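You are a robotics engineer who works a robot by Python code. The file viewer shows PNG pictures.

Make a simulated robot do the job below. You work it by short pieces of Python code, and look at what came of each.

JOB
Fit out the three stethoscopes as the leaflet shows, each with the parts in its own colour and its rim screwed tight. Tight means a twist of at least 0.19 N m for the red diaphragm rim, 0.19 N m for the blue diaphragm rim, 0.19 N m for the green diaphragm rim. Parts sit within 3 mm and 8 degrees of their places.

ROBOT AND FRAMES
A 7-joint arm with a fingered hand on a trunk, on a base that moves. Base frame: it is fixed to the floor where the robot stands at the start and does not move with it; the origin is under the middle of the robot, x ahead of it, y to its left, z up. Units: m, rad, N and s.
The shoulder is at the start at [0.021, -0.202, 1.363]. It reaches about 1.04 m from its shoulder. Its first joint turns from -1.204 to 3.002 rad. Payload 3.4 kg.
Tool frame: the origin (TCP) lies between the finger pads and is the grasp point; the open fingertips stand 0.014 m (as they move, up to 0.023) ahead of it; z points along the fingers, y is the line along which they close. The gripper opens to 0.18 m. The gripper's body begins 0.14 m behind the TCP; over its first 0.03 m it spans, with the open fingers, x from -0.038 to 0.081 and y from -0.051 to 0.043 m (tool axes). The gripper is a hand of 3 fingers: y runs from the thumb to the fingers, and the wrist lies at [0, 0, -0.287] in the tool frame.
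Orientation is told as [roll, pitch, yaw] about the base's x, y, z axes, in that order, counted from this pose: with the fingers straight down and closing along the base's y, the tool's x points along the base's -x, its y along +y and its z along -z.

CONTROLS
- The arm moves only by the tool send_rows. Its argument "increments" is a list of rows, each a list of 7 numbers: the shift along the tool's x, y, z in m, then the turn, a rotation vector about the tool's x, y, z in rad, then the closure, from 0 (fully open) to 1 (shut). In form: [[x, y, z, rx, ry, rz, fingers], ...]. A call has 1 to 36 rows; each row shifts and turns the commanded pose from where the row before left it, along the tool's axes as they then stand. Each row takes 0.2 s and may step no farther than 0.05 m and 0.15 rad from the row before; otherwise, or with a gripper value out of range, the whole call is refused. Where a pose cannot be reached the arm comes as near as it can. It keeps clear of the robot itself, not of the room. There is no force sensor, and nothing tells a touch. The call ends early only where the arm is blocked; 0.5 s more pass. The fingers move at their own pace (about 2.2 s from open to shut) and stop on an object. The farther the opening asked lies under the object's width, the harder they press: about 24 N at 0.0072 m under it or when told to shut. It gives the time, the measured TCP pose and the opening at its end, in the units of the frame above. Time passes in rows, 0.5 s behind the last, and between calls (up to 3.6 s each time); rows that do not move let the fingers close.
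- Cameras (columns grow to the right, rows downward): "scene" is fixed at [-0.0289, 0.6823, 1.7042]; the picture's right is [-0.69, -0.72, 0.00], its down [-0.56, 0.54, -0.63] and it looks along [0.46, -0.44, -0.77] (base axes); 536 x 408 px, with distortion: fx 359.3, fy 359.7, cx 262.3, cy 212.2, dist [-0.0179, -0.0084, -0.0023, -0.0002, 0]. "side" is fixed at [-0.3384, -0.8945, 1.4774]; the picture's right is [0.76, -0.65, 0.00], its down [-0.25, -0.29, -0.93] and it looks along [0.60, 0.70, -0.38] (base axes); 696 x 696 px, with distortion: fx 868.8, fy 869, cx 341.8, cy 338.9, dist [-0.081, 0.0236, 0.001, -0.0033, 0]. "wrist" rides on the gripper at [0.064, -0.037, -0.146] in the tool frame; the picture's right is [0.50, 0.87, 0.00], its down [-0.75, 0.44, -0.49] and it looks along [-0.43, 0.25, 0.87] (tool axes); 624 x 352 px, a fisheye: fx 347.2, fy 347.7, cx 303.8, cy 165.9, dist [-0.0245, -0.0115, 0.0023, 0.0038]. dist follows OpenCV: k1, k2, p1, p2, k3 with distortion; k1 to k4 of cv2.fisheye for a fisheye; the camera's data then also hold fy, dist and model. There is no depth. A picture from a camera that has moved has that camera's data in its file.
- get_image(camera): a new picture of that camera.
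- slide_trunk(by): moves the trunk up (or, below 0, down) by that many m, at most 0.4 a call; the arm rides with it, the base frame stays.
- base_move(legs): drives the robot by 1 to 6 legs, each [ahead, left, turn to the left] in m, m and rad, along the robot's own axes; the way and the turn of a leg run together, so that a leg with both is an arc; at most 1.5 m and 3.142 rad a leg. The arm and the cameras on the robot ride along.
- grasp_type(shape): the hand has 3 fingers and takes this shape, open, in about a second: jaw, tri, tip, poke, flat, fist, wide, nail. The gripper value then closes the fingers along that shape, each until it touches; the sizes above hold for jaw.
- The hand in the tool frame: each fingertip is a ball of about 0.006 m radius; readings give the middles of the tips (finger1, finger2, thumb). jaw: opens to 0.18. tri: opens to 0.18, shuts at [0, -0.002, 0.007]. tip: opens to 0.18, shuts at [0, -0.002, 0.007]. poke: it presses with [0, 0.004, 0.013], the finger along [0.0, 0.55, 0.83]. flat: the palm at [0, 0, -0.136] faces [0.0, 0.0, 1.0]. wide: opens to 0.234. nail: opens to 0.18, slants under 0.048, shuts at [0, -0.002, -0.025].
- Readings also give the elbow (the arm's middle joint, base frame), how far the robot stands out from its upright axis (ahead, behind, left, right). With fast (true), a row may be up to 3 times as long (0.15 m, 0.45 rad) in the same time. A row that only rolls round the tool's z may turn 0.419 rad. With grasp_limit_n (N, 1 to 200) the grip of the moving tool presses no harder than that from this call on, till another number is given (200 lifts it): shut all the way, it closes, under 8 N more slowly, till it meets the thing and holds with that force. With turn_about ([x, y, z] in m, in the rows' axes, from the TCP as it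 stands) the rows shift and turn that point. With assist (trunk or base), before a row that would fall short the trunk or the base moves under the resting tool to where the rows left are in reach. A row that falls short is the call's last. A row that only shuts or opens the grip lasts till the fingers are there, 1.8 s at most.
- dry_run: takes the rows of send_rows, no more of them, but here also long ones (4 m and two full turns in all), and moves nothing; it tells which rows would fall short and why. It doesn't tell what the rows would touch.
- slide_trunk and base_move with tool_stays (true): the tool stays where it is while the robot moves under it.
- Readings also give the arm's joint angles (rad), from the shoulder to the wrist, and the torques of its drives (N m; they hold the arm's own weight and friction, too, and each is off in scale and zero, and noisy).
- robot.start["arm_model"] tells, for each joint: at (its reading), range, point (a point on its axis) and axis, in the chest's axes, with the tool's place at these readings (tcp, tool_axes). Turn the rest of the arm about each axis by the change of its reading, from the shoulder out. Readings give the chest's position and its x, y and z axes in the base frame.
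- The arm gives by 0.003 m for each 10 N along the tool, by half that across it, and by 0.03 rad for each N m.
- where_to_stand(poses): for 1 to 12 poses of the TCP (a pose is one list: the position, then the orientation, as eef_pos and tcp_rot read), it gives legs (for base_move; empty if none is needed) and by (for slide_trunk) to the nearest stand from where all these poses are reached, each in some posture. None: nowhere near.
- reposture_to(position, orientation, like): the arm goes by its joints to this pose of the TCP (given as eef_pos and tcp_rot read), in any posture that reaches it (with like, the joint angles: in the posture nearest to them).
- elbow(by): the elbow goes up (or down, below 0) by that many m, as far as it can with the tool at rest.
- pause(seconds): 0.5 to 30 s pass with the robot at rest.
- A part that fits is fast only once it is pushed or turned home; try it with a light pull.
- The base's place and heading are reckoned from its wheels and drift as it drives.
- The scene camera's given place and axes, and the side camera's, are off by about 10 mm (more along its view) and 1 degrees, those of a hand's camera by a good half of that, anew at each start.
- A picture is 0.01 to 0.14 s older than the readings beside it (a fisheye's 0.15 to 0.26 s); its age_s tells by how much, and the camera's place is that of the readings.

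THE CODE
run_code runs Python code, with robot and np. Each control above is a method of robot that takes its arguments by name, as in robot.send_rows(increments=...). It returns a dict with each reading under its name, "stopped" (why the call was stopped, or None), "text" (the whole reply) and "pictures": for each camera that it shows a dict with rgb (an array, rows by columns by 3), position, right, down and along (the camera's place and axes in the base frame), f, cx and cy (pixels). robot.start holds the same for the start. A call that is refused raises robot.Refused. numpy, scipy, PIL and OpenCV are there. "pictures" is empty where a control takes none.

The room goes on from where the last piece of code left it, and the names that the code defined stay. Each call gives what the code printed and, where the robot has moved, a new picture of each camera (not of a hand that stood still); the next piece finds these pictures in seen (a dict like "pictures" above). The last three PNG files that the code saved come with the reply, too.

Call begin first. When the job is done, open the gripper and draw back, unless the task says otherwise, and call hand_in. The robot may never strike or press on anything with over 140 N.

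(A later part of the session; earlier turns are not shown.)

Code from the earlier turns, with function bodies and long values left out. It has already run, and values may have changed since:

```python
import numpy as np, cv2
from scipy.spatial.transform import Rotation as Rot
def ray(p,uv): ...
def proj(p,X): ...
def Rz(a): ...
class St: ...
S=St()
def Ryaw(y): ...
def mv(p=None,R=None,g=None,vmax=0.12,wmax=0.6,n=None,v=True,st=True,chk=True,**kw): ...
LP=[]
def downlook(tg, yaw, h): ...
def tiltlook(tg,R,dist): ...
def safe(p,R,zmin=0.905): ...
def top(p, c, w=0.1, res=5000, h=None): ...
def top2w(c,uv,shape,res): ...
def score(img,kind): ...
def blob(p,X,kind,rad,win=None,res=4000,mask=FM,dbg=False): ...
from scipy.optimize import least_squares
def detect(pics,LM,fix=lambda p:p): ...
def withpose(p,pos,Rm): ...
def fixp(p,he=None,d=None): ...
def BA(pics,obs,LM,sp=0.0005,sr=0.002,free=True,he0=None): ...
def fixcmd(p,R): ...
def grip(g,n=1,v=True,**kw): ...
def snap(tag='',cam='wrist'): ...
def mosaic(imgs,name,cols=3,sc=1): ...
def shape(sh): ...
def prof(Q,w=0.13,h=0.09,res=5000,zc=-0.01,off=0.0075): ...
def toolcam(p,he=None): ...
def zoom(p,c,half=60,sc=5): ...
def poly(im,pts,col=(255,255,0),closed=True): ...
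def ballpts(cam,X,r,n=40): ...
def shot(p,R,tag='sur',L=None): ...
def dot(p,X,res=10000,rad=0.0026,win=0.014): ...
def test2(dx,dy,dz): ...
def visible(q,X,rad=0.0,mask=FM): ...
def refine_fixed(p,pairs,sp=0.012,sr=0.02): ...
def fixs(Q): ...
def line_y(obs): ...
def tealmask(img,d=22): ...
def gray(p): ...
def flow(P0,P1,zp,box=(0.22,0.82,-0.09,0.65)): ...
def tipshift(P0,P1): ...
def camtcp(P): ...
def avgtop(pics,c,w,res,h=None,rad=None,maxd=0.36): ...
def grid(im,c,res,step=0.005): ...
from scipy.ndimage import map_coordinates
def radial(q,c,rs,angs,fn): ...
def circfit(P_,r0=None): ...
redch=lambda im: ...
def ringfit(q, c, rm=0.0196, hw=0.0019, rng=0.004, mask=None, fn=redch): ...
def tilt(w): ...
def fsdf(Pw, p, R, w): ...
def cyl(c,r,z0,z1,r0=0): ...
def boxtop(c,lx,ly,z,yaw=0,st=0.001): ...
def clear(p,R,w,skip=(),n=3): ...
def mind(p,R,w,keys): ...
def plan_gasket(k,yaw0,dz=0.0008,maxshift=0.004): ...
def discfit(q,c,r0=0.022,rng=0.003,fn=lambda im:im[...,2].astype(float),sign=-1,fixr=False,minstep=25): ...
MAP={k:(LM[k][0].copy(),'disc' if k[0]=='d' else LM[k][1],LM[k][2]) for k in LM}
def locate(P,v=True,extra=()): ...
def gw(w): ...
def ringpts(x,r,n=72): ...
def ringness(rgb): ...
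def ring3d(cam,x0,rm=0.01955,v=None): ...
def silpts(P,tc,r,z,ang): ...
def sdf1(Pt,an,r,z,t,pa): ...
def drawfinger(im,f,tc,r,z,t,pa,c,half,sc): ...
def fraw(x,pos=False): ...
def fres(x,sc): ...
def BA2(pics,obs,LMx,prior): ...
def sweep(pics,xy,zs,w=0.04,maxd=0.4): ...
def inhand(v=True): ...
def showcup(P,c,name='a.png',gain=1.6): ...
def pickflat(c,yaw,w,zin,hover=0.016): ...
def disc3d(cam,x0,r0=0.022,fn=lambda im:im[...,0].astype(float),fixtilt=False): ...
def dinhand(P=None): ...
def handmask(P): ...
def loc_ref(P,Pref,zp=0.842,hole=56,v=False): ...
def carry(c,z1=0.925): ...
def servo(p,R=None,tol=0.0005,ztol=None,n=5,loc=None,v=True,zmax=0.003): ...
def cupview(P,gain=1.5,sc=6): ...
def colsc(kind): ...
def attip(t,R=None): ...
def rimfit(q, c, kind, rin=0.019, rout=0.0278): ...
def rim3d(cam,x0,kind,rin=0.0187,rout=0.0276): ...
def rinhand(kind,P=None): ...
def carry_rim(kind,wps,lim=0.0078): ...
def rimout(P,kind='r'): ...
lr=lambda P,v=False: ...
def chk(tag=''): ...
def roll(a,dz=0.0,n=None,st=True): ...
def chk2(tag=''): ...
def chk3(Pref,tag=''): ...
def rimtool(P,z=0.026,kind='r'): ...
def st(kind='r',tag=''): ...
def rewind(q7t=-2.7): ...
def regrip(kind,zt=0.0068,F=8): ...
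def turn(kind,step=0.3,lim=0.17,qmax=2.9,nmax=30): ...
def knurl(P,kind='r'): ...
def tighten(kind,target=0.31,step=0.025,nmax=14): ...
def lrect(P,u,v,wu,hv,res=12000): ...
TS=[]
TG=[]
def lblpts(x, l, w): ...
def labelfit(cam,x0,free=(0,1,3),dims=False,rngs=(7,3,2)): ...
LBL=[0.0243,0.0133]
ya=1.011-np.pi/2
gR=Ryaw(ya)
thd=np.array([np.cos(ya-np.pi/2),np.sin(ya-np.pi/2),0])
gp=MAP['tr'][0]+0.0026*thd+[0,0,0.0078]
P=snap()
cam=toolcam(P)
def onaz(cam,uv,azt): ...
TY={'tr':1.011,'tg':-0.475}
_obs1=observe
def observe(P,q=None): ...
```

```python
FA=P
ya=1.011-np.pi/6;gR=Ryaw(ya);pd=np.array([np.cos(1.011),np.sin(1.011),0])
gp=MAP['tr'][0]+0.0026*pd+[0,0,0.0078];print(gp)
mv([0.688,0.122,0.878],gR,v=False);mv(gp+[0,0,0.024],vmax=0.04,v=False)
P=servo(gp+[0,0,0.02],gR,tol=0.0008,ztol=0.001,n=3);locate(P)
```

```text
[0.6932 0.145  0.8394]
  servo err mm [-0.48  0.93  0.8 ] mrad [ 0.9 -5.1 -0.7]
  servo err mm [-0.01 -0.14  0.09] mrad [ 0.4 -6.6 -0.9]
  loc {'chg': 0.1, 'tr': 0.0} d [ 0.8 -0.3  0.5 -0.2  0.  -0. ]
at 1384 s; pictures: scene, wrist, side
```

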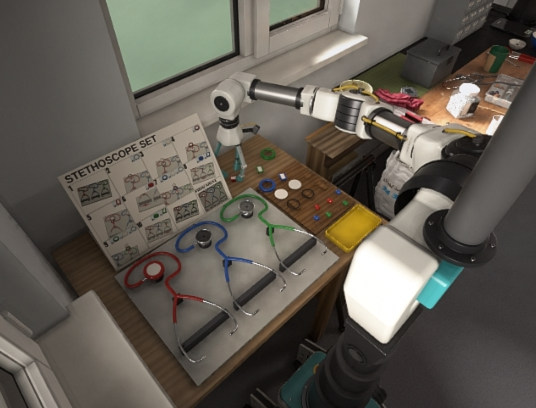

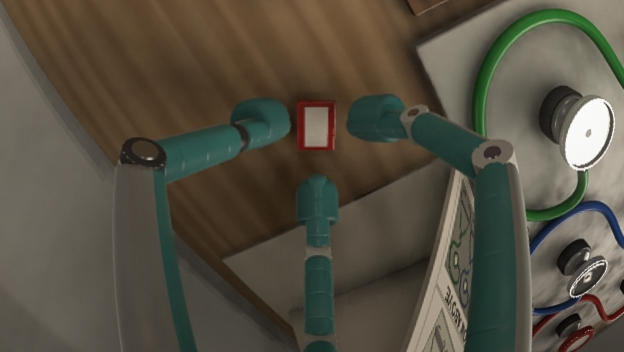

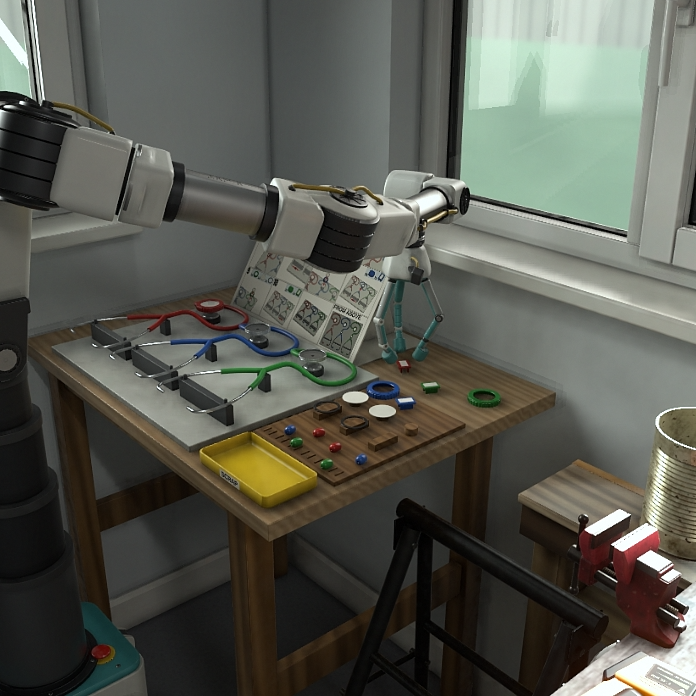

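```python
mv(S.p-[0,0,0.02],vmax=0.015,v=False);P=servo(gp,gR,tol=0.0006,ztol=0.0005,n=5);locate(P)
A30=np.radians(30)
def tinhand(P=None,free=(0,1,2,3,4,5),v=True):
    P=P or snap();cam=toolcam(P)
    # finger2 lies at tool azimuth 150 deg
    x0=[0.0026*np.cos(A30),-0.0026*np.sin(A30),0.0078,-A30]
    x,n=labelfit(cam,x0,free=(0,1,3));x2,n=labelfit(cam,x,free=free,rngs=(2,2))
    if v: print('tag in hand: at fixed z',np.round(x[:3]*1000,2),'yaw',np.round(x[3]+A30,3),'| free',np.round(x2[:3]*1000,1),np.round(x2[3:]+[A30,0,0],3),n,'w',P['last']['gripper_width'])
    return P,x,x2
L=[tinhand(P)[0]]
for w in [0.028,0.0245,0.0213]:
    grip(gw(w),2,grasp_limit_n=3);L.append(tinhand()[0])
def tagview(P,gain=1.6,sc=7): return np.clip(zoom(P,(318,138),40,sc)[0]*gain,0,255).astype(np.uint8)
mosaic([tagview(p) for p in L],'a.png',cols=2)
```

```text
servo err mm [ 0.33 -0.98  0.01] mrad [ 2.1 -6.3 -1.1]
  servo err mm [ 0.    1.27 -0.42] mrad [ 1.5 -4.6 -6. ]
  servo err mm [-0.3  -0.5   0.58] mrad [ 0.6 -6.3 -1.6]
  servo err mm [-0.3  -0.51  0.58] mrad [ 0.6 -6.3 -1.7]
  servo err mm [ 0.35 -0.22 -2.97] mrad [  0.9  -4.9 -22.1]
  servo err mm [-0.24  0.22 -0.36] mrad [-1.7  7.1 17.4]
  loc {'chb': 0.1, 'tr': 0.0} d [-0.1  0.3  0.1 -0.3  0.3  0.1]
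tag in hand: at fixed z [ 2.55 -1.13  7.8 ] yaw -0.028 | free [ 2.4 -1.   8.1] [-0.029 -0.028  0.021] 68 w 0.0344
g 0.8444444444444444 w 0.0271 [[0.0168, 0.0102, 0.0069], [-0.0163, 0.0087, 0.0071], [0.0001, -0.0182, 0.0069]]
tag in hand: at fixed z [ 2.08 -1.24  7.8 ] yaw 0.005 | free [ 1.7 -1.   8.7] [ 0.007  0.027 -0.033] 68 w 0.0271
g 0.8638888888888889 w 0.0262 [[0.0164, 0.0099, 0.007], [-0.0155, 0.0077, 0.0068], [0.0001, -0.0182, 0.0067]]
tag in hand: at fixed z [ 2.41 -1.13  7.8 ] yaw -0.005 | free [ 2.6 -1.3  7.3] [-0.006 -0.012  0.015] 68 w 0.0262
g 0.8816666666666667 w 0.0268 [[0.0156, 0.0082, 0.0064], [-0.0155, 0.0077, 0.0068], [0.0001, -0.0182, 0.0067]]
tag in hand: at fixed z [ 2.42 -1.2   7.8 ] yaw -0.006 | free [ 2.8 -1.5  6.8] [-0.008 -0.012  0.02 ] 68 w 0.0268
at 1411 s; pictures: scene, wrist, side, a.png
```

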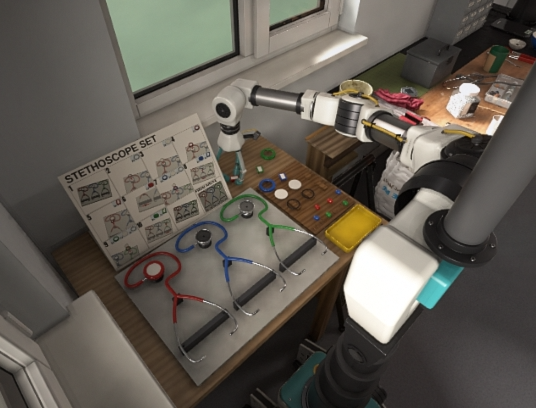

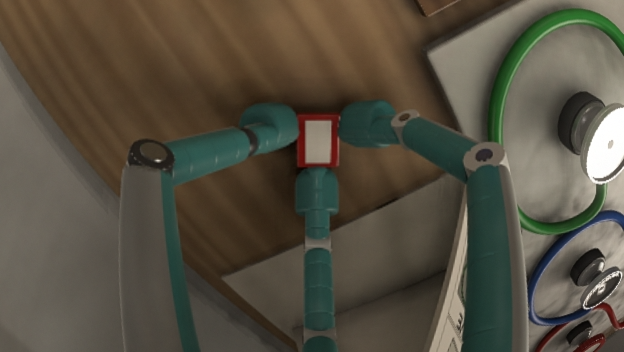

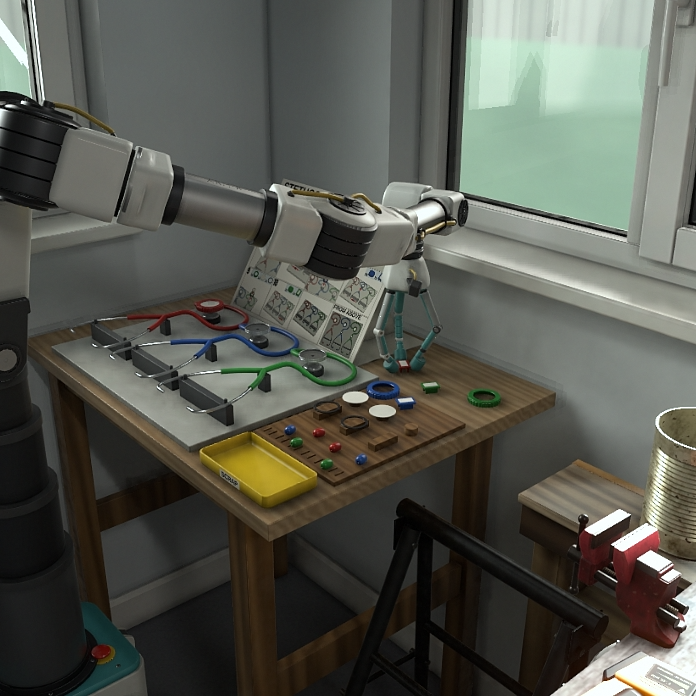

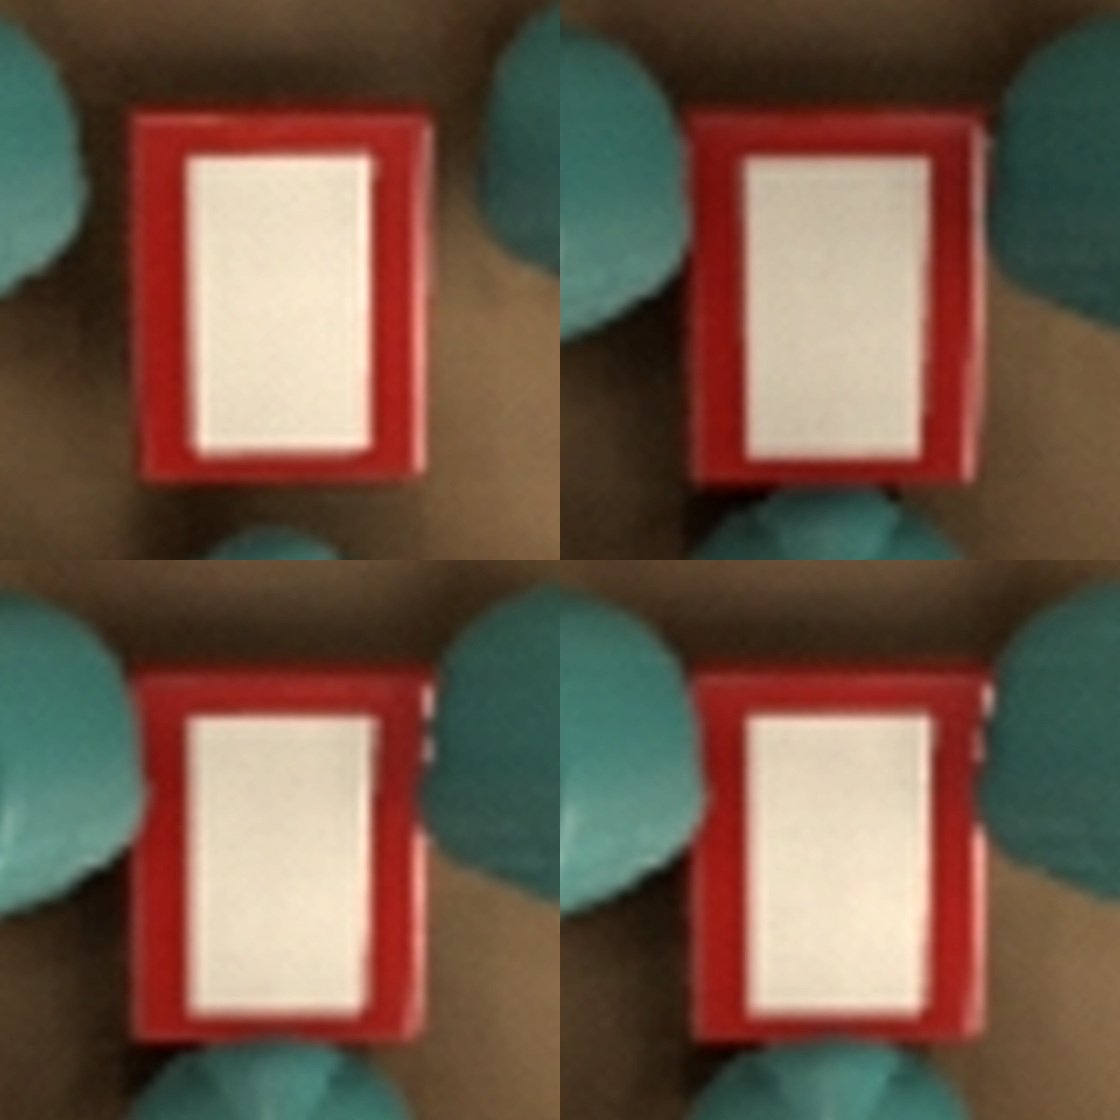

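```python
del MAP['tr'],TY['tr']
mv(S.p+[0,0,0.012],vmax=0.02,v=False);P1,x,x2=tinhand()
mv(S.p+[-0.005,-0.02,0.03],vmax=0.04,v=False);P2,x,x2=tinhand()
mosaic([tagview(p) for p in [P1,P2]],'a.png',cols=2)
```

```text
tag in hand: at fixed z [ 5.67 -5.42  7.8 ] yaw -0.026 | free [ 13.9 -10.1  22.4] [-0.02   0.001 -0.057] 28 w 0.0224
Traceback (most recent call last):
  File "code113", line 7, in tinhand
    x,n=labelfit(cam,x0,free=(0,1,3));x2,n=labelfit(cam,x,free=free,rngs=(2,2))
                                           ~~~~~~~~^^^^^^^^^^^^^^^^^^^^^^^^^^^^
  File "code109", line 14, in labelfit
    ok=(tm[np.clip(E[:,1].astype(int),0,351),np.clip(E[:,0].astype(int),0,623)]==0)&(d.max(1)>0.6*np.percentile(d.max(1),80));rays=ray(cam,E[ok]);nl=Nl[ok]
                                                                                                                                   ~~~^^^^^^^^^^^
  File "code2", line 17, in ray
    n=undist(p,uv); d=np.c_[n,np.ones(len(n))]@Rc(p).T
  File "code2", line 15, in undist
    return n.reshape(-1,2)
           ^^^^^^^^^
AttributeError: 'NoneType' object has no attribute 'reshape'
at 1419 s; pictures: scene, wrist, side
```

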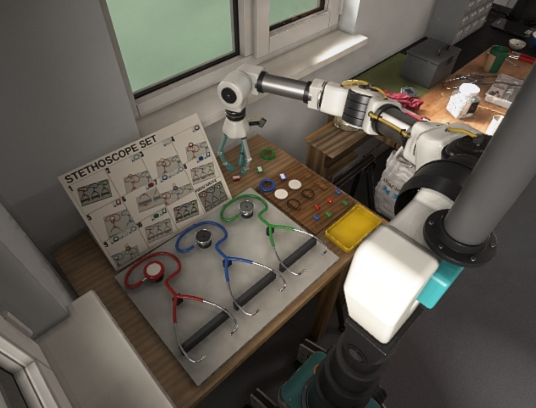

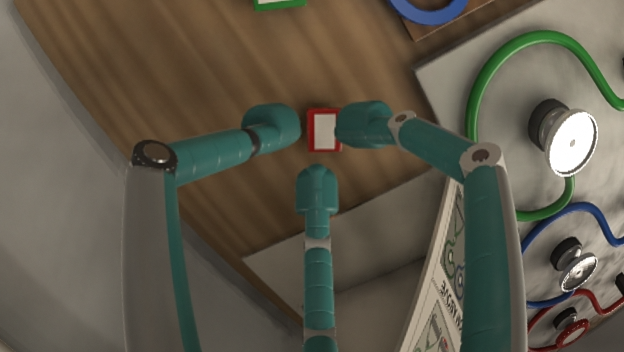

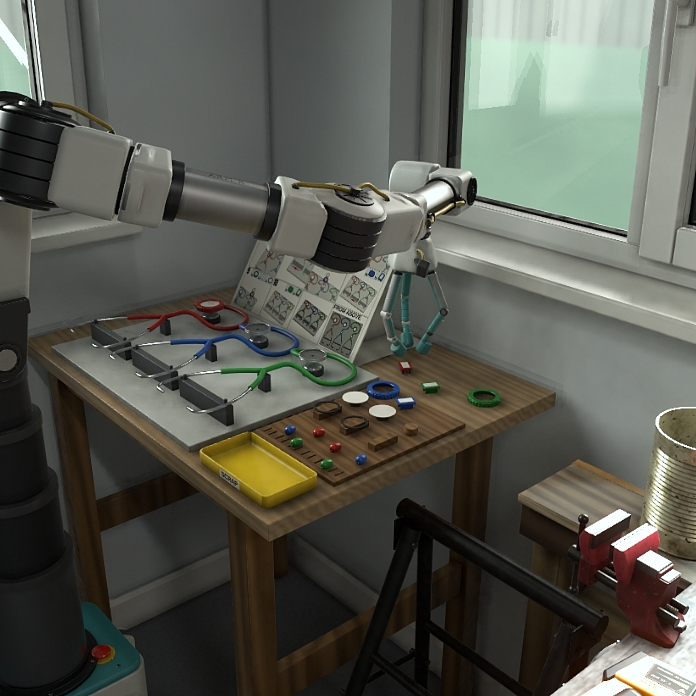

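```python
grip(gw(0.05),3);P=snap();locate(P)
x,n=labelfit(P['q'],[0.690,0.138,0.8316,1.0],rngs=(10,8,4,2));print(x,n,'shift along',(x[:3]-[0.6918,0.1428,0.8316])@pd)
locate(P1)
mosaic([tagview(p) for p in [L[-1],P1,P]],'a.png',cols=3)
for p in L: 
    q=fixp(p);print(np.round(camtcp(p)[0],4),p['last']['eef_pos'],p['last']['joint torques'])
print(P1['last']['eef_pos'],P1['last']['joint torques'],P1['last']['fingertips'])
```

```text
g 0.7222222222222222 w 0.0508 [[0.0278, 0.0165, 0.007], [-0.0274, 0.0161, 0.0062], [0.0, -0.032, 0.0068]]
  loc {'chg': 0.0} d [-0.4 -0.  -0.3  0.1  0.4 -0. ]
[0.6893 0.1362 0.8316 1.0028 0.     0.    ] 68 shift along -0.006907936788452603
  loc {'chb': 0.2} d [-1.8 -0.1  0.7  0.3  0.3  1. ]
[0.6935 0.1445 0.8396] [0.6944, 0.1438, 0.84] [25.8, 1.5, 8.03, 2.74, 0.64, 0.12, 0.04]
[0.6933 0.1449 0.8394] [0.6941, 0.1443, 0.8398] [25.22, 1.48, 7.84, 2.7, 0.7, 0.16, 0.01]
[0.6918 0.145  0.8403] [0.6941, 0.1444, 0.8397] [25.6, 1.83, 7.91, 2.65, 0.64, 0.1, 0.01]
[0.6918 0.1449 0.8402] [0.6942, 0.1443, 0.8396] [25.26, 2.07, 7.98, 3.03, 0.64, 0.08, 0.04]
[0.693, 0.1454, 0.8501] [25.81, 1.54, 8.04, 3.01, 0.67, 0.12, 0.04] [[0.0127, 0.0079, 0.0067], [-0.0159, 0.0076, 0.0074], [-0.0004, -0.0173, 0.0077]]
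at 1421 s; pictures: scene, wrist, side, a.png
```

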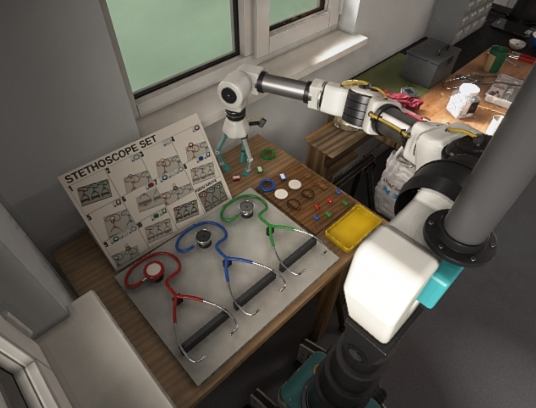

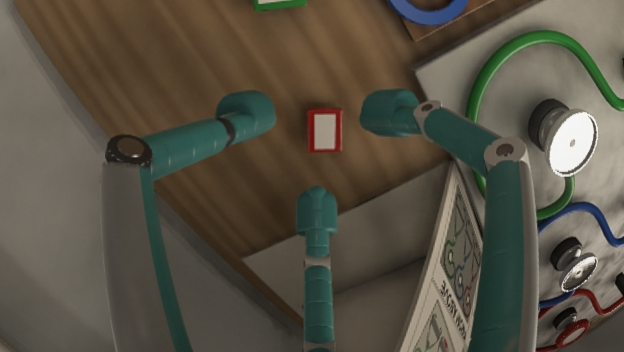

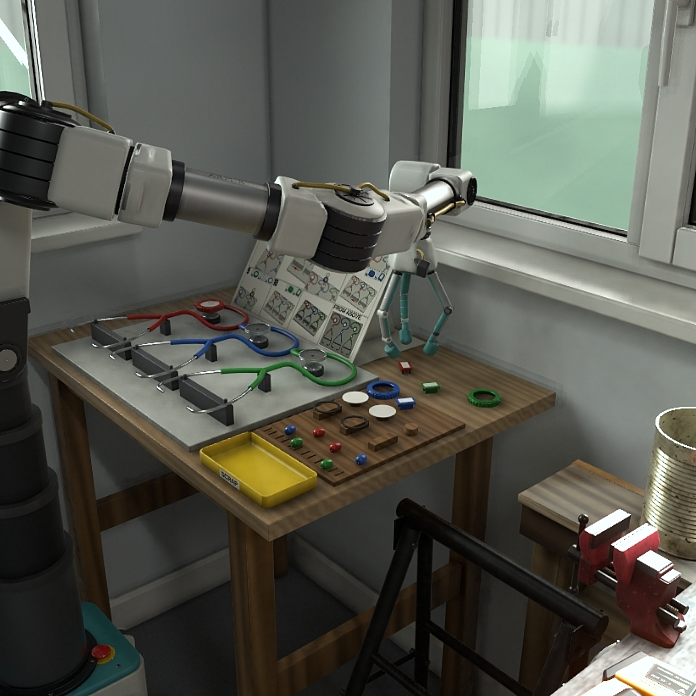

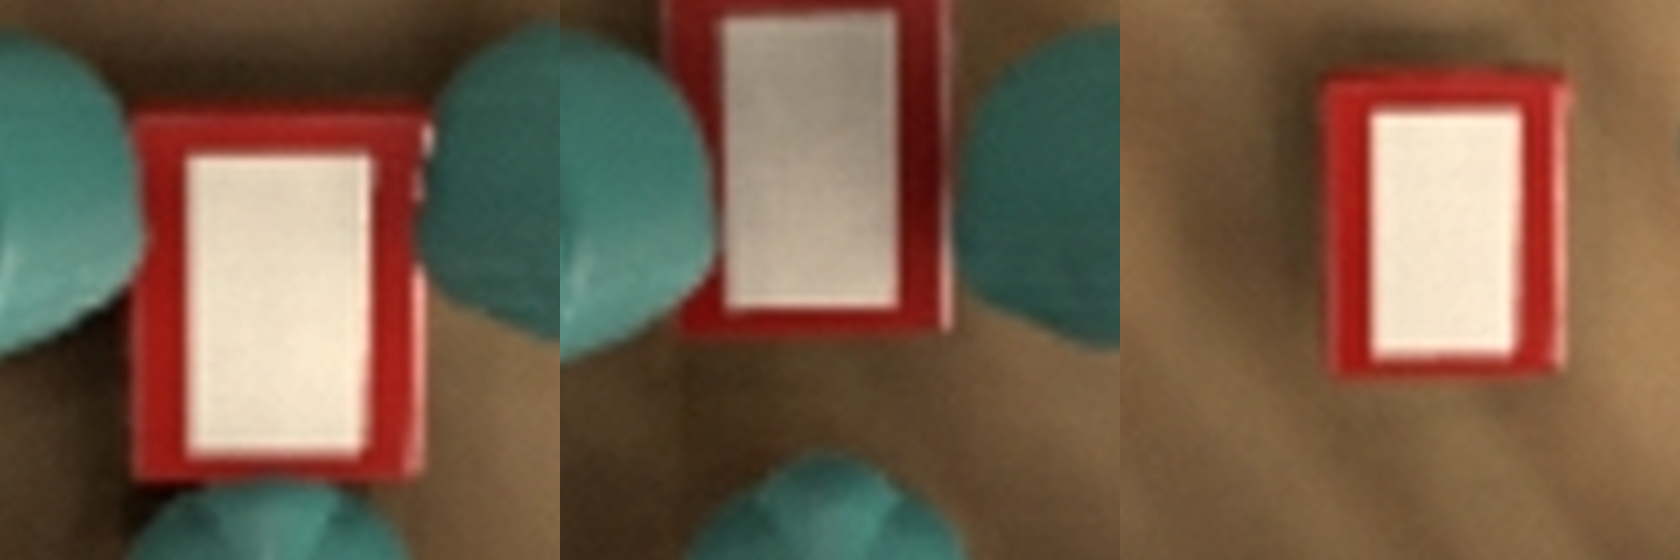

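```python
MAP['tr']=(x[:3].copy(),'w',0.012);TY['tr']=x[3]
_obs2=observe
def observe(P,q=None):
    q=q or fixp(P);o=_obs2(P,q)
    return [t for t in o if not (MAP[t[0]][1]=='dot' and np.linalg.norm(MAP[t[0]][0]-q['position'])>0.30)]
def tinhand(P=None,free=(0,1,2,3,4,5),v=True,off=0.0088,zt=0.0072):
    P=P or snap();cam=toolcam(P)
    x0=[off*np.cos(A30),-off*np.sin(A30),zt,-A30]
    try:
        x,n=labelfit(cam,x0,free=(0,1,3));x2,n=labelfit(cam,x,free=free,rngs=(2,2))
    except Exception as e: print('no fit');return P,None,None
    al=lambda x:np.round([1000*(x[0]*np.cos(A30)-x[1]*np.sin(A30)),1000*(x[0]*np.sin(A30)+x[1]*np.cos(A30)),1000*x[2]],2)
    if v: print('tag in hand (along,across,z)',al(x),'yaw',np.round(x[3]+A30,3),'| free',al(x2),np.round(x2[3:]+[A30,0,0],3),n,'w',P['last']['gripper_width'])
    return P,x,x2
ta=TY['tr'];gR=Ryaw(ta-np.pi/6);pd=np.array([np.cos(ta),np.sin(ta),0])
gp=MAP['tr'][0]+0.0088*pd+[0,0,0.0072];print(gp)
grip(gw(0.036),2,v=False)
mv(gp+[0,0,0.024],gR,vmax=0.04,v=False);P=servo(gp+[0,0,0.02],gR,tol=0.0008,ztol=0.001,n=3)
mv(S.p-[0,0,0.02],vmax=0.015,v=False);P=servo(gp,gR,tol=0.0007,ztol=0.0005,n=5);locate(P)
L=[tinhand(P)[0]]
for w in [0.028,0.0245,0.0213]:
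    grip(gw(w),2,grasp_limit_n=3);L.append(tinhand()[0])
mv(S.p+[0,0,0.005],vmax=0.01,v=False);L.append(tinhand()[0])
S.r=robot.pause(seconds=10);L.append(tinhand()[0])
def tagview(P,gain=1.6,sc=6): return np.clip(zoom(P,(318,130),40,sc)[0]*gain,0,255).astype(np.uint8)
mosaic([tagview(p) for p in L],'a.png',cols=3)
```

```text
[0.694  0.1436 0.8388]
  servo err mm [-0.14 -0.13  0.55] mrad [ 2.  -0.2  0.9]
  servo err mm [-0.46 -0.59  0.65] mrad [ 2.  -1.2 -6.3]
  servo err mm [-0.4   0.32  0.23] mrad [ 0.9 -1.3 -6.5]
  loc {'tr': 0.0} d [-0.1  0.2  0.8 -0.8 -0.2  0.1]
tag in hand (along,across,z) [8.63 0.56 7.2 ] yaw 0.006 | free [7.49 0.66 9.81] [ 0.008  0.023 -0.014] 68 w 0.035
g 0.8444444444444444 w 0.029 [[0.0182, 0.01, 0.0082], [-0.0177, 0.0103, 0.0073], [0.0, -0.0215, 0.0071]]
tag in hand (along,across,z) [ 8.38 -0.62  7.2 ] yaw 0.014 | free [ 8.46 -0.63  7.03] [ 0.013 -0.026  0.004] 68 w 0.029
g 0.8638888888888889 w 0.0267 [[0.0135, 0.009, 0.0057], [-0.0126, 0.0073, 0.0052], [0.0004, -0.0196, 0.0059]]
tag in hand (along,across,z) [ 6.83 -1.27  7.2 ] yaw 0.087 | free [ 6.84 -1.27  7.16] [ 0.086 -0.006 -0.003] 68 w 0.0267
g 0.8816666666666667 w 0.0263 [[0.0139, 0.0079, 0.0072], [-0.0126, 0.0073, 0.0052], [0.0004, -0.0196, 0.0059]]
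tag in hand (along,across,z) [ 7.29 -1.15  7.2 ] yaw 0.064 | free [ 7.31 -1.12  7.25] [ 0.067  0.073 -0.032] 66 w 0.0263
tag in hand (along,across,z) [ 7.32 -1.42  7.2 ] yaw 0.059 | free [ 7.46 -1.4   6.98] [ 0.063  0.082 -0.032] 68 w 0.0264
tag in hand (along,across,z) [ 7.3  -1.77  7.2 ] yaw 0.078 | free [ 7.46 -1.77  6.95] [ 0.079  0.017 -0.019] 68 w 0.0249
at 1454 s; pictures: scene, wrist, side, a.png
```

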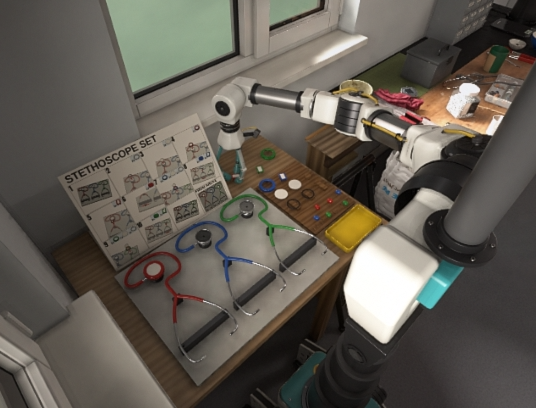

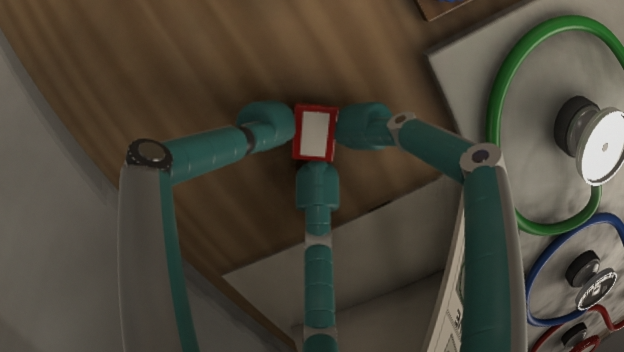

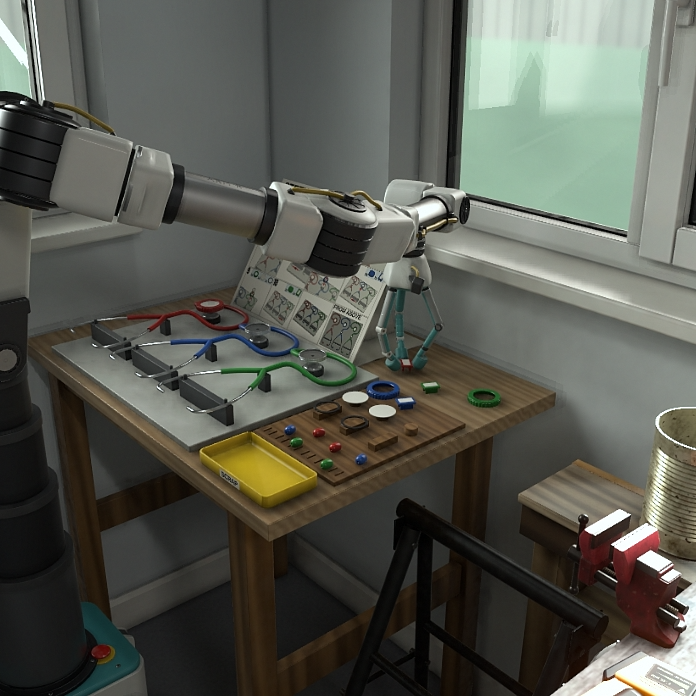

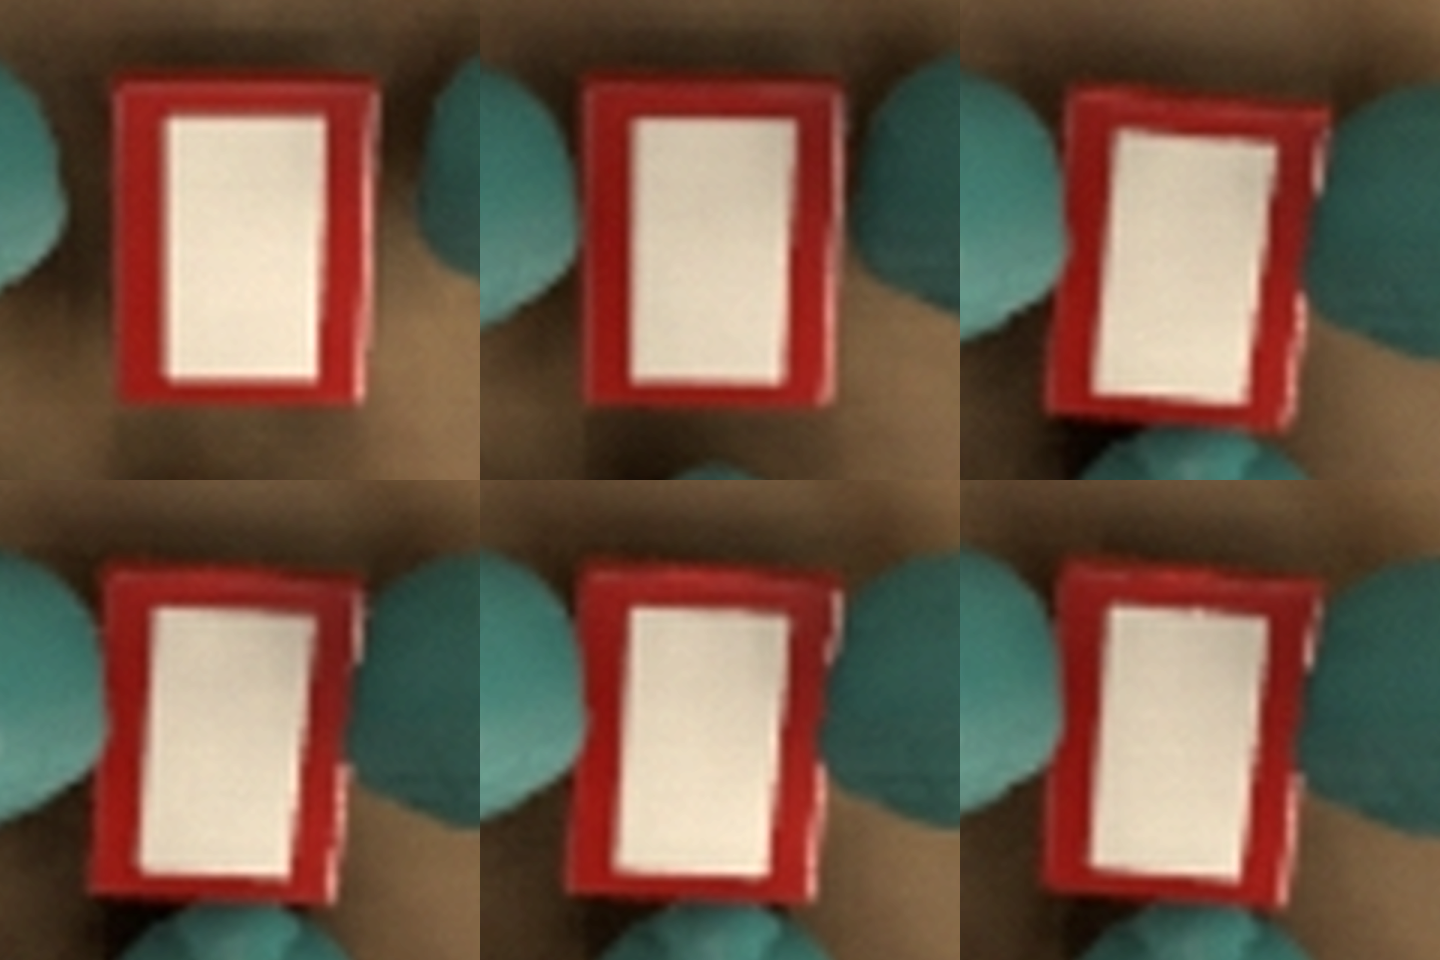

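```python
del MAP['tr'],TY['tr']
L=[]
for i in range(2):
    S.r=robot.pause(seconds=15);L.append(tinhand()[0]);print(S.r['fingertips'])
mv(S.p+[-0.02,-0.015,0.002],vmax=0.06,v=False);L.append(tinhand()[0]);print(S.r['fingertips'])
mosaic([tagview(p) for p in L],'a.png',cols=3)
```

```text
tag in hand (along,across,z) [ 7.39 -0.82  7.2 ] yaw 0.034 | free [ 6.99 -0.79  8.17] [ 0.034  0.027 -0.047] 66 w 0.0245
[[0.0149, 0.0094, 0.0077], [-0.0126, 0.0073, 0.0052], [-0.0008, -0.0188, 0.0064]]
tag in hand (along,across,z) [ 7.23 -0.97  7.2 ] yaw 0.055 | free [ 7.3  -0.97  7.1 ] [ 0.055 -0.006 -0.012] 68 w 0.0245
[[0.0141, 0.0093, 0.0065], [-0.0121, 0.0067, 0.0061], [-0.0008, -0.0188, 0.0064]]
tag in hand (along,across,z) [ 7.22 -0.97  7.2 ] yaw 0.055 | free [ 7.25 -0.97  7.17] [ 0.055 -0.009 -0.009] 68 w 0.0245
[[0.0141, 0.0093, 0.0065], [-0.0121, 0.0067, 0.0061], [-0.0008, -0.0188, 0.0064]]
at 1488 s; pictures: scene, wrist, side, a.png
```

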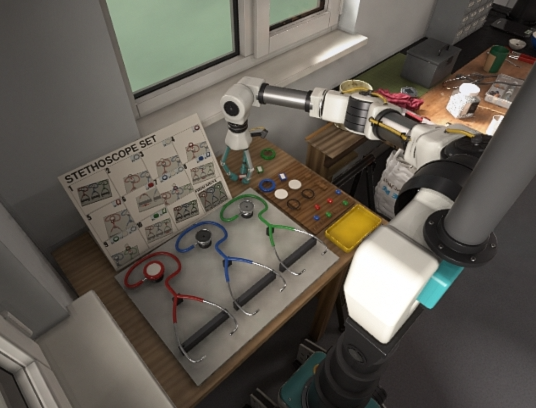

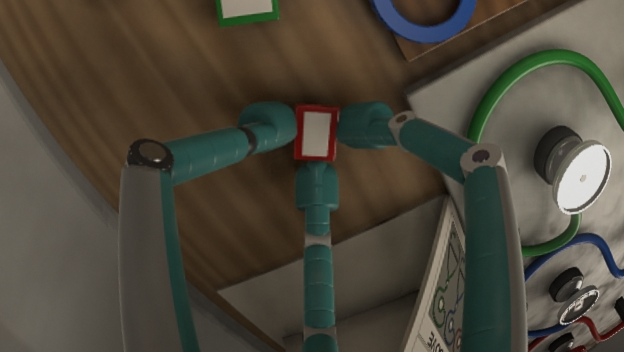

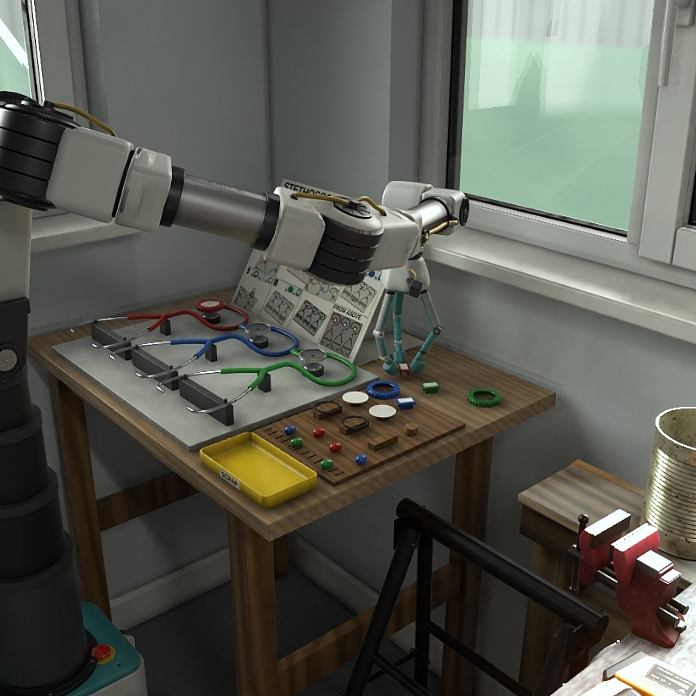

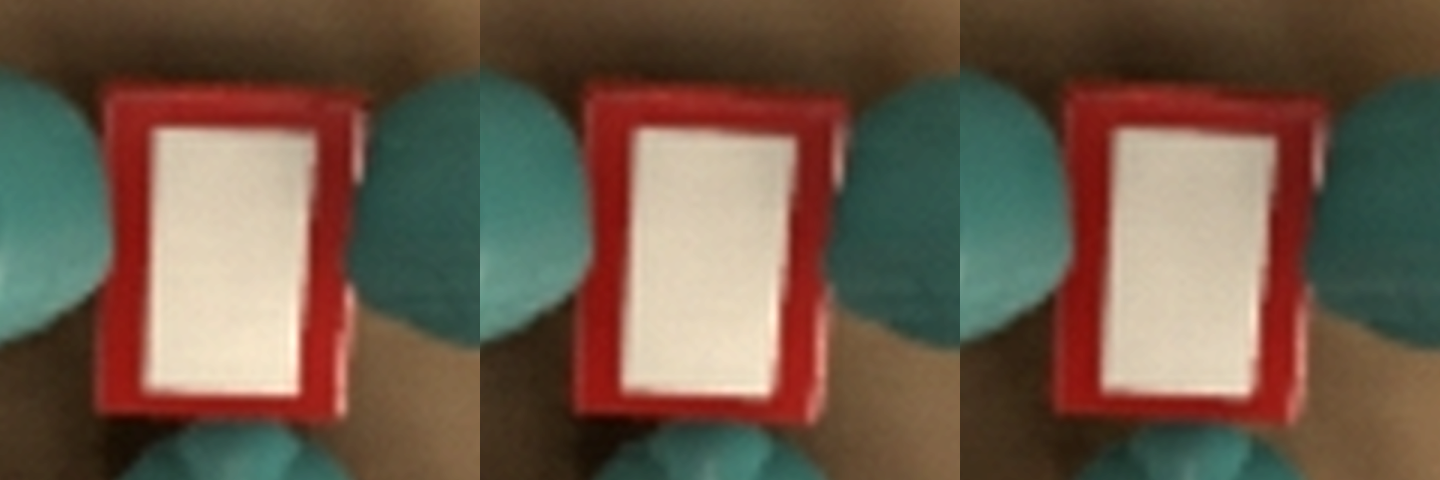

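```python
ZY=0.866
def tubeprof(q,kind,xs,yfun,half=0.011,excl=None):
    img=colsc(kind)(cv2.GaussianBlur(q['rgb'],(0,0),0.5));tm=tealmask(q['rgb'],3)
    if excl is not None: tm=tm|excl
    out=[];ss=np.arange(-half,half,0.0001)
    for x_ in xs:
        X=np.c_[0*ss+x_,yfun(x_)+ss,0*ss+ZY];uv=proj(q,X)
        if uv.min()<2 or uv[:,0].max()>621 or uv[:,1].max()>349: continue
        if tm[uv[:,1].astype(int),uv[:,0].astype(int)].any(): continue
        v=map_coordinates(img,[uv[:,1],uv[:,0]],order=3);lo=max(np.median(v[:12]),np.median(v[-12:]));hi=np.percentile(v,90)
        if hi-lo<35: continue
        k=np.nonzero(v>lo+0.35*(hi-lo))[0]
        if k[0]<6 or k[-1]>len(ss)-7: continue
        out.append((x_,yfun(x_)+(ss[k[0]]+ss[k[-1]])/2,ss[k[-1]]-ss[k[0]]))
    return np.array(out).reshape(-1,3)
spread=lambda x:np.interp(x,[0.385,0.400,0.417,0.434],[0.040,0.031,0.018,0.0])
for P in TS:
    a=tubeprof(P['q'],'r',np.arange(0.448,0.472,0.004),lambda x:0.5554)
    xs=np.arange(0.392,0.422,0.004)
    l_=tubeprof(P['q'],'r',xs,lambda x:0.5554+spread(x),0.014);r_=tubeprof(P['q'],'r',xs,lambda x:0.5554-spread(x),0.014)
    print(np.round(a[:,1:].T*1000,1));print(np.round(l_.T*1000,1));print(np.round(r_.T*1000,1))
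mv([0.665,0.115,0.905],vmax=0.06,v=False);tinhand()
mv([0.56,0.13,0.91],Ryaw(0.8),vmax=0.08,v=False);tinhand()
mv([0.48,0.35,0.91],Ryaw(1.7),vmax=0.08,v=False);tinhand()
mv([0.448,0.555,0.912],Ryaw(2.618+0.055),vmax=0.08);P,x,x2=tinhand()
```

```text
[[555.  555.2 555.1 555.2 555.2 555.2]
 [ 10.1  10.1   9.8   9.9  10.2  10.2]]
[[392.  396.  400.  404.  408.  412.  416.  420. ]
 [589.7 587.3 584.6 581.8 578.8 575.5 572.2 568.6]
 [ 10.6  10.7  10.9  11.1  11.4  11.6  11.8  11.5]]
[[396.  400.  404.  408.  412.  416.  420. ]
 [523.2 525.8 528.7 531.9 535.1 538.4 541.6]
 [ 11.4  11.8  12.1  12.4  12.6  12.5  12.6]]
[[555.6 555.5 555.5 555.6 555.6 555.6]
 [ 11.1  11.4  11.6  10.5   8.9   8.8]]
[[392.  396.  400.  404.  408.  412.  416.  420. ]
 [589.6 587.2 584.5 581.5 578.4 575.2 571.8 568.3]
 [ 10.9  11.2  11.6  11.8  12.2  12.3  12.3  12.5]]
[[392.  396.  400.  404.  408.  412.  416.  420. ]
 [521.6 524.2 526.9 529.9 532.9 536.2 539.5 543.1]
 [ 10.5  10.9  11.2  11.6  12.1  12.3  12.5  12.9]]
[[554.8 554.9 554.8 554.8 554.8 554.8]
 [ 10.1  10.   10.    9.8   9.9  10.1]]
[[392.  396.  400.  404.  408.  412.  416.  420. ]
 [588.9 586.4 583.6 580.7 577.7 574.6 571.1 567.5]
 [ 11.5  12.   12.1  12.2  12.7  12.9  13.2  13.4]]
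[[392.  396.  400.  404.  408.  412.  416.  420. ]
 [520.5 523.  525.7 528.6 531.6 535.  538.4 541.9]
 [ 10.2  10.7  10.4  10.6  11.1  11.   11.3  11.6]]
tag in hand (along,across,z) [ 7.19 -0.97  7.2 ] yaw 0.054 | free [ 7.33 -0.97  6.95] [ 0.054  0.014 -0.007] 68 w 0.0245
tag in hand (along,across,z) [ 7.19 -1.03  7.2 ] yaw 0.053 | free [ 7.18 -1.02  7.31] [ 0.054  0.013 -0.014] 68 w 0.0245
tag in hand (along,across,z) [ 7.3 -0.8  7.2] yaw 0.039 | free [ 6.92 -0.77  8.16] [ 0.04   0.006 -0.036] 68 w 0.024
s2 t 1513.2 pos [0.447  0.5544 0.909 ] rpy [0.    0.003 2.674] err mm [-1.  -0.6 -3. ] rot [-0.001 -0.003  0.001] w 0.024 q [ 1.31 -0.1  -1.47  1.28 -1.88  1.62  0.27]
tag in hand (along,across,z) [ 7.34 -0.89  7.2 ] yaw 0.041 | free [ 6.97 -0.86  8.13] [ 0.042  0.007 -0.039] 68 w 0.024
at 1513 s; pictures: scene, wrist, side
```

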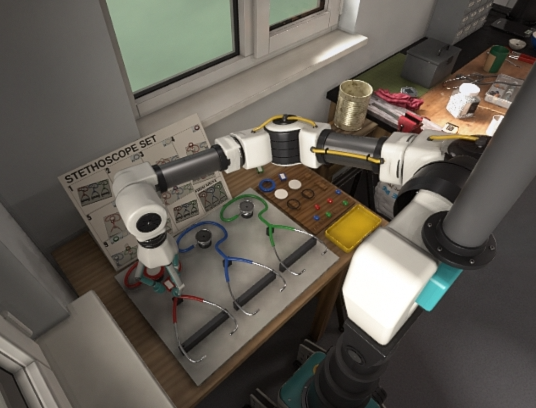

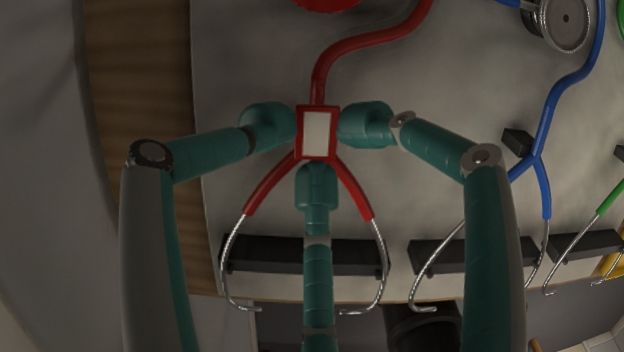

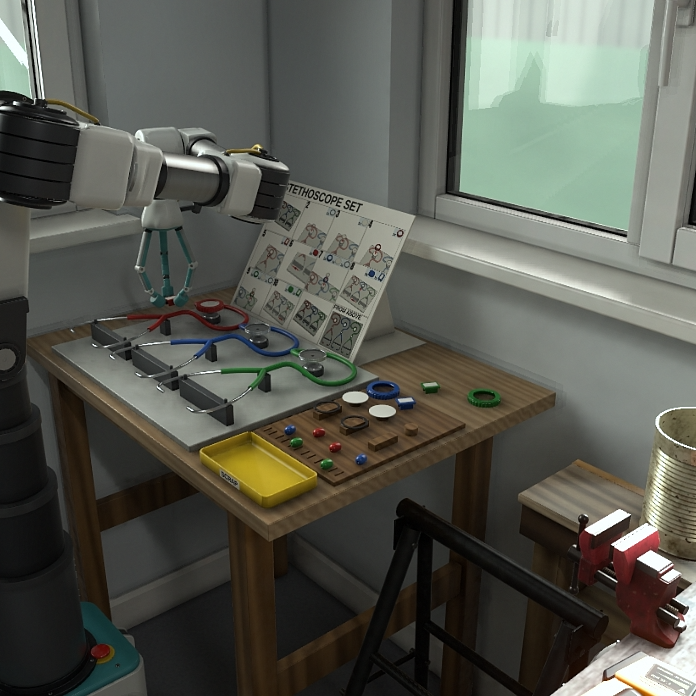

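```python
for P_ in TS:
    try: print(rimfit(P_['q'],[0.5403,0.5554,0.870],'r'))
    except Exception as e: print(e)
ims=[]
for P_ in [FA,LP[5],LP[4],TG[1]]:
    im=lrect(P_,-0.06,0.256,0.10,0.08,8000);ims.append(np.clip(im*1.7,0,255).astype(np.uint8))
    g=im.astype(float).min(2);thr=np.percentile(g,99)
    def cen(u,v,ru,rv):
        for it in range(4):
            yy,xx=np.mgrid[:g.shape[0],:g.shape[1]];m=(np.abs(xx-u)<ru)&(np.abs(yy-v)<rv);w=np.clip(g-(0.5*g[m].max()+0.5*np.median(g)),0,None)*m;u,v=(w*xx).sum()/w.sum(),(w*yy).sum()/w.sum()
        return u,v
    out=[]
    for u0 in [165,400,635]:
        a=cen(u0,160,50,50);b=cen(a[0],a[1]+120,25,35);out.append((a,b))
    o=np.array(out);sp=(o[2,0,0]-o[0,0,0])/2
    print(np.round(o.reshape(3,4),1),'tag dist mm',np.round((o[:,1,1]-o[:,0,1])/sp*168.2,1))
mosaic(ims,'a.png',cols=2)
```

```text
(array([0.5399, 0.5543, 0.87  ]), array([0.0193, 0.027 ]), [40, 49])
(array([0.5395, 0.5554, 0.87  ]), array([0.0196, 0.0269]), [40, 50])
(array([0.5398, 0.5554, 0.87  ]), array([0.0195, 0.0269]), [40, 50])
[[175.2 147.9 173.4 266.8]
 [411.2 147.8 409.  266. ]
 [647.1 147.3 644.7 265. ]] tag dist mm [84.8 84.3 83.9]
[[171.1 159.2 168.6 280.3]
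 [406.4 160.  404.8 279.5]
 [641.7 157.9 641.6 276.7]] tag dist mm [86.6 85.4 85. ]
[[178.9 142.2 176.5 259. ]
 [414.1 140.6 413.3 259.9]
 [648.1 140.4 648.8 259.5]] tag dist mm [83.8 85.5 85.4]
[[165.9 146.3 164.7 267.8]
 [405.1 145.5 403.4 264. ]
 [542.5 125.2 506.4 233.2]] tag dist mm [108.5 105.8  96.5]
at 1513 s; pictures: a.png
```

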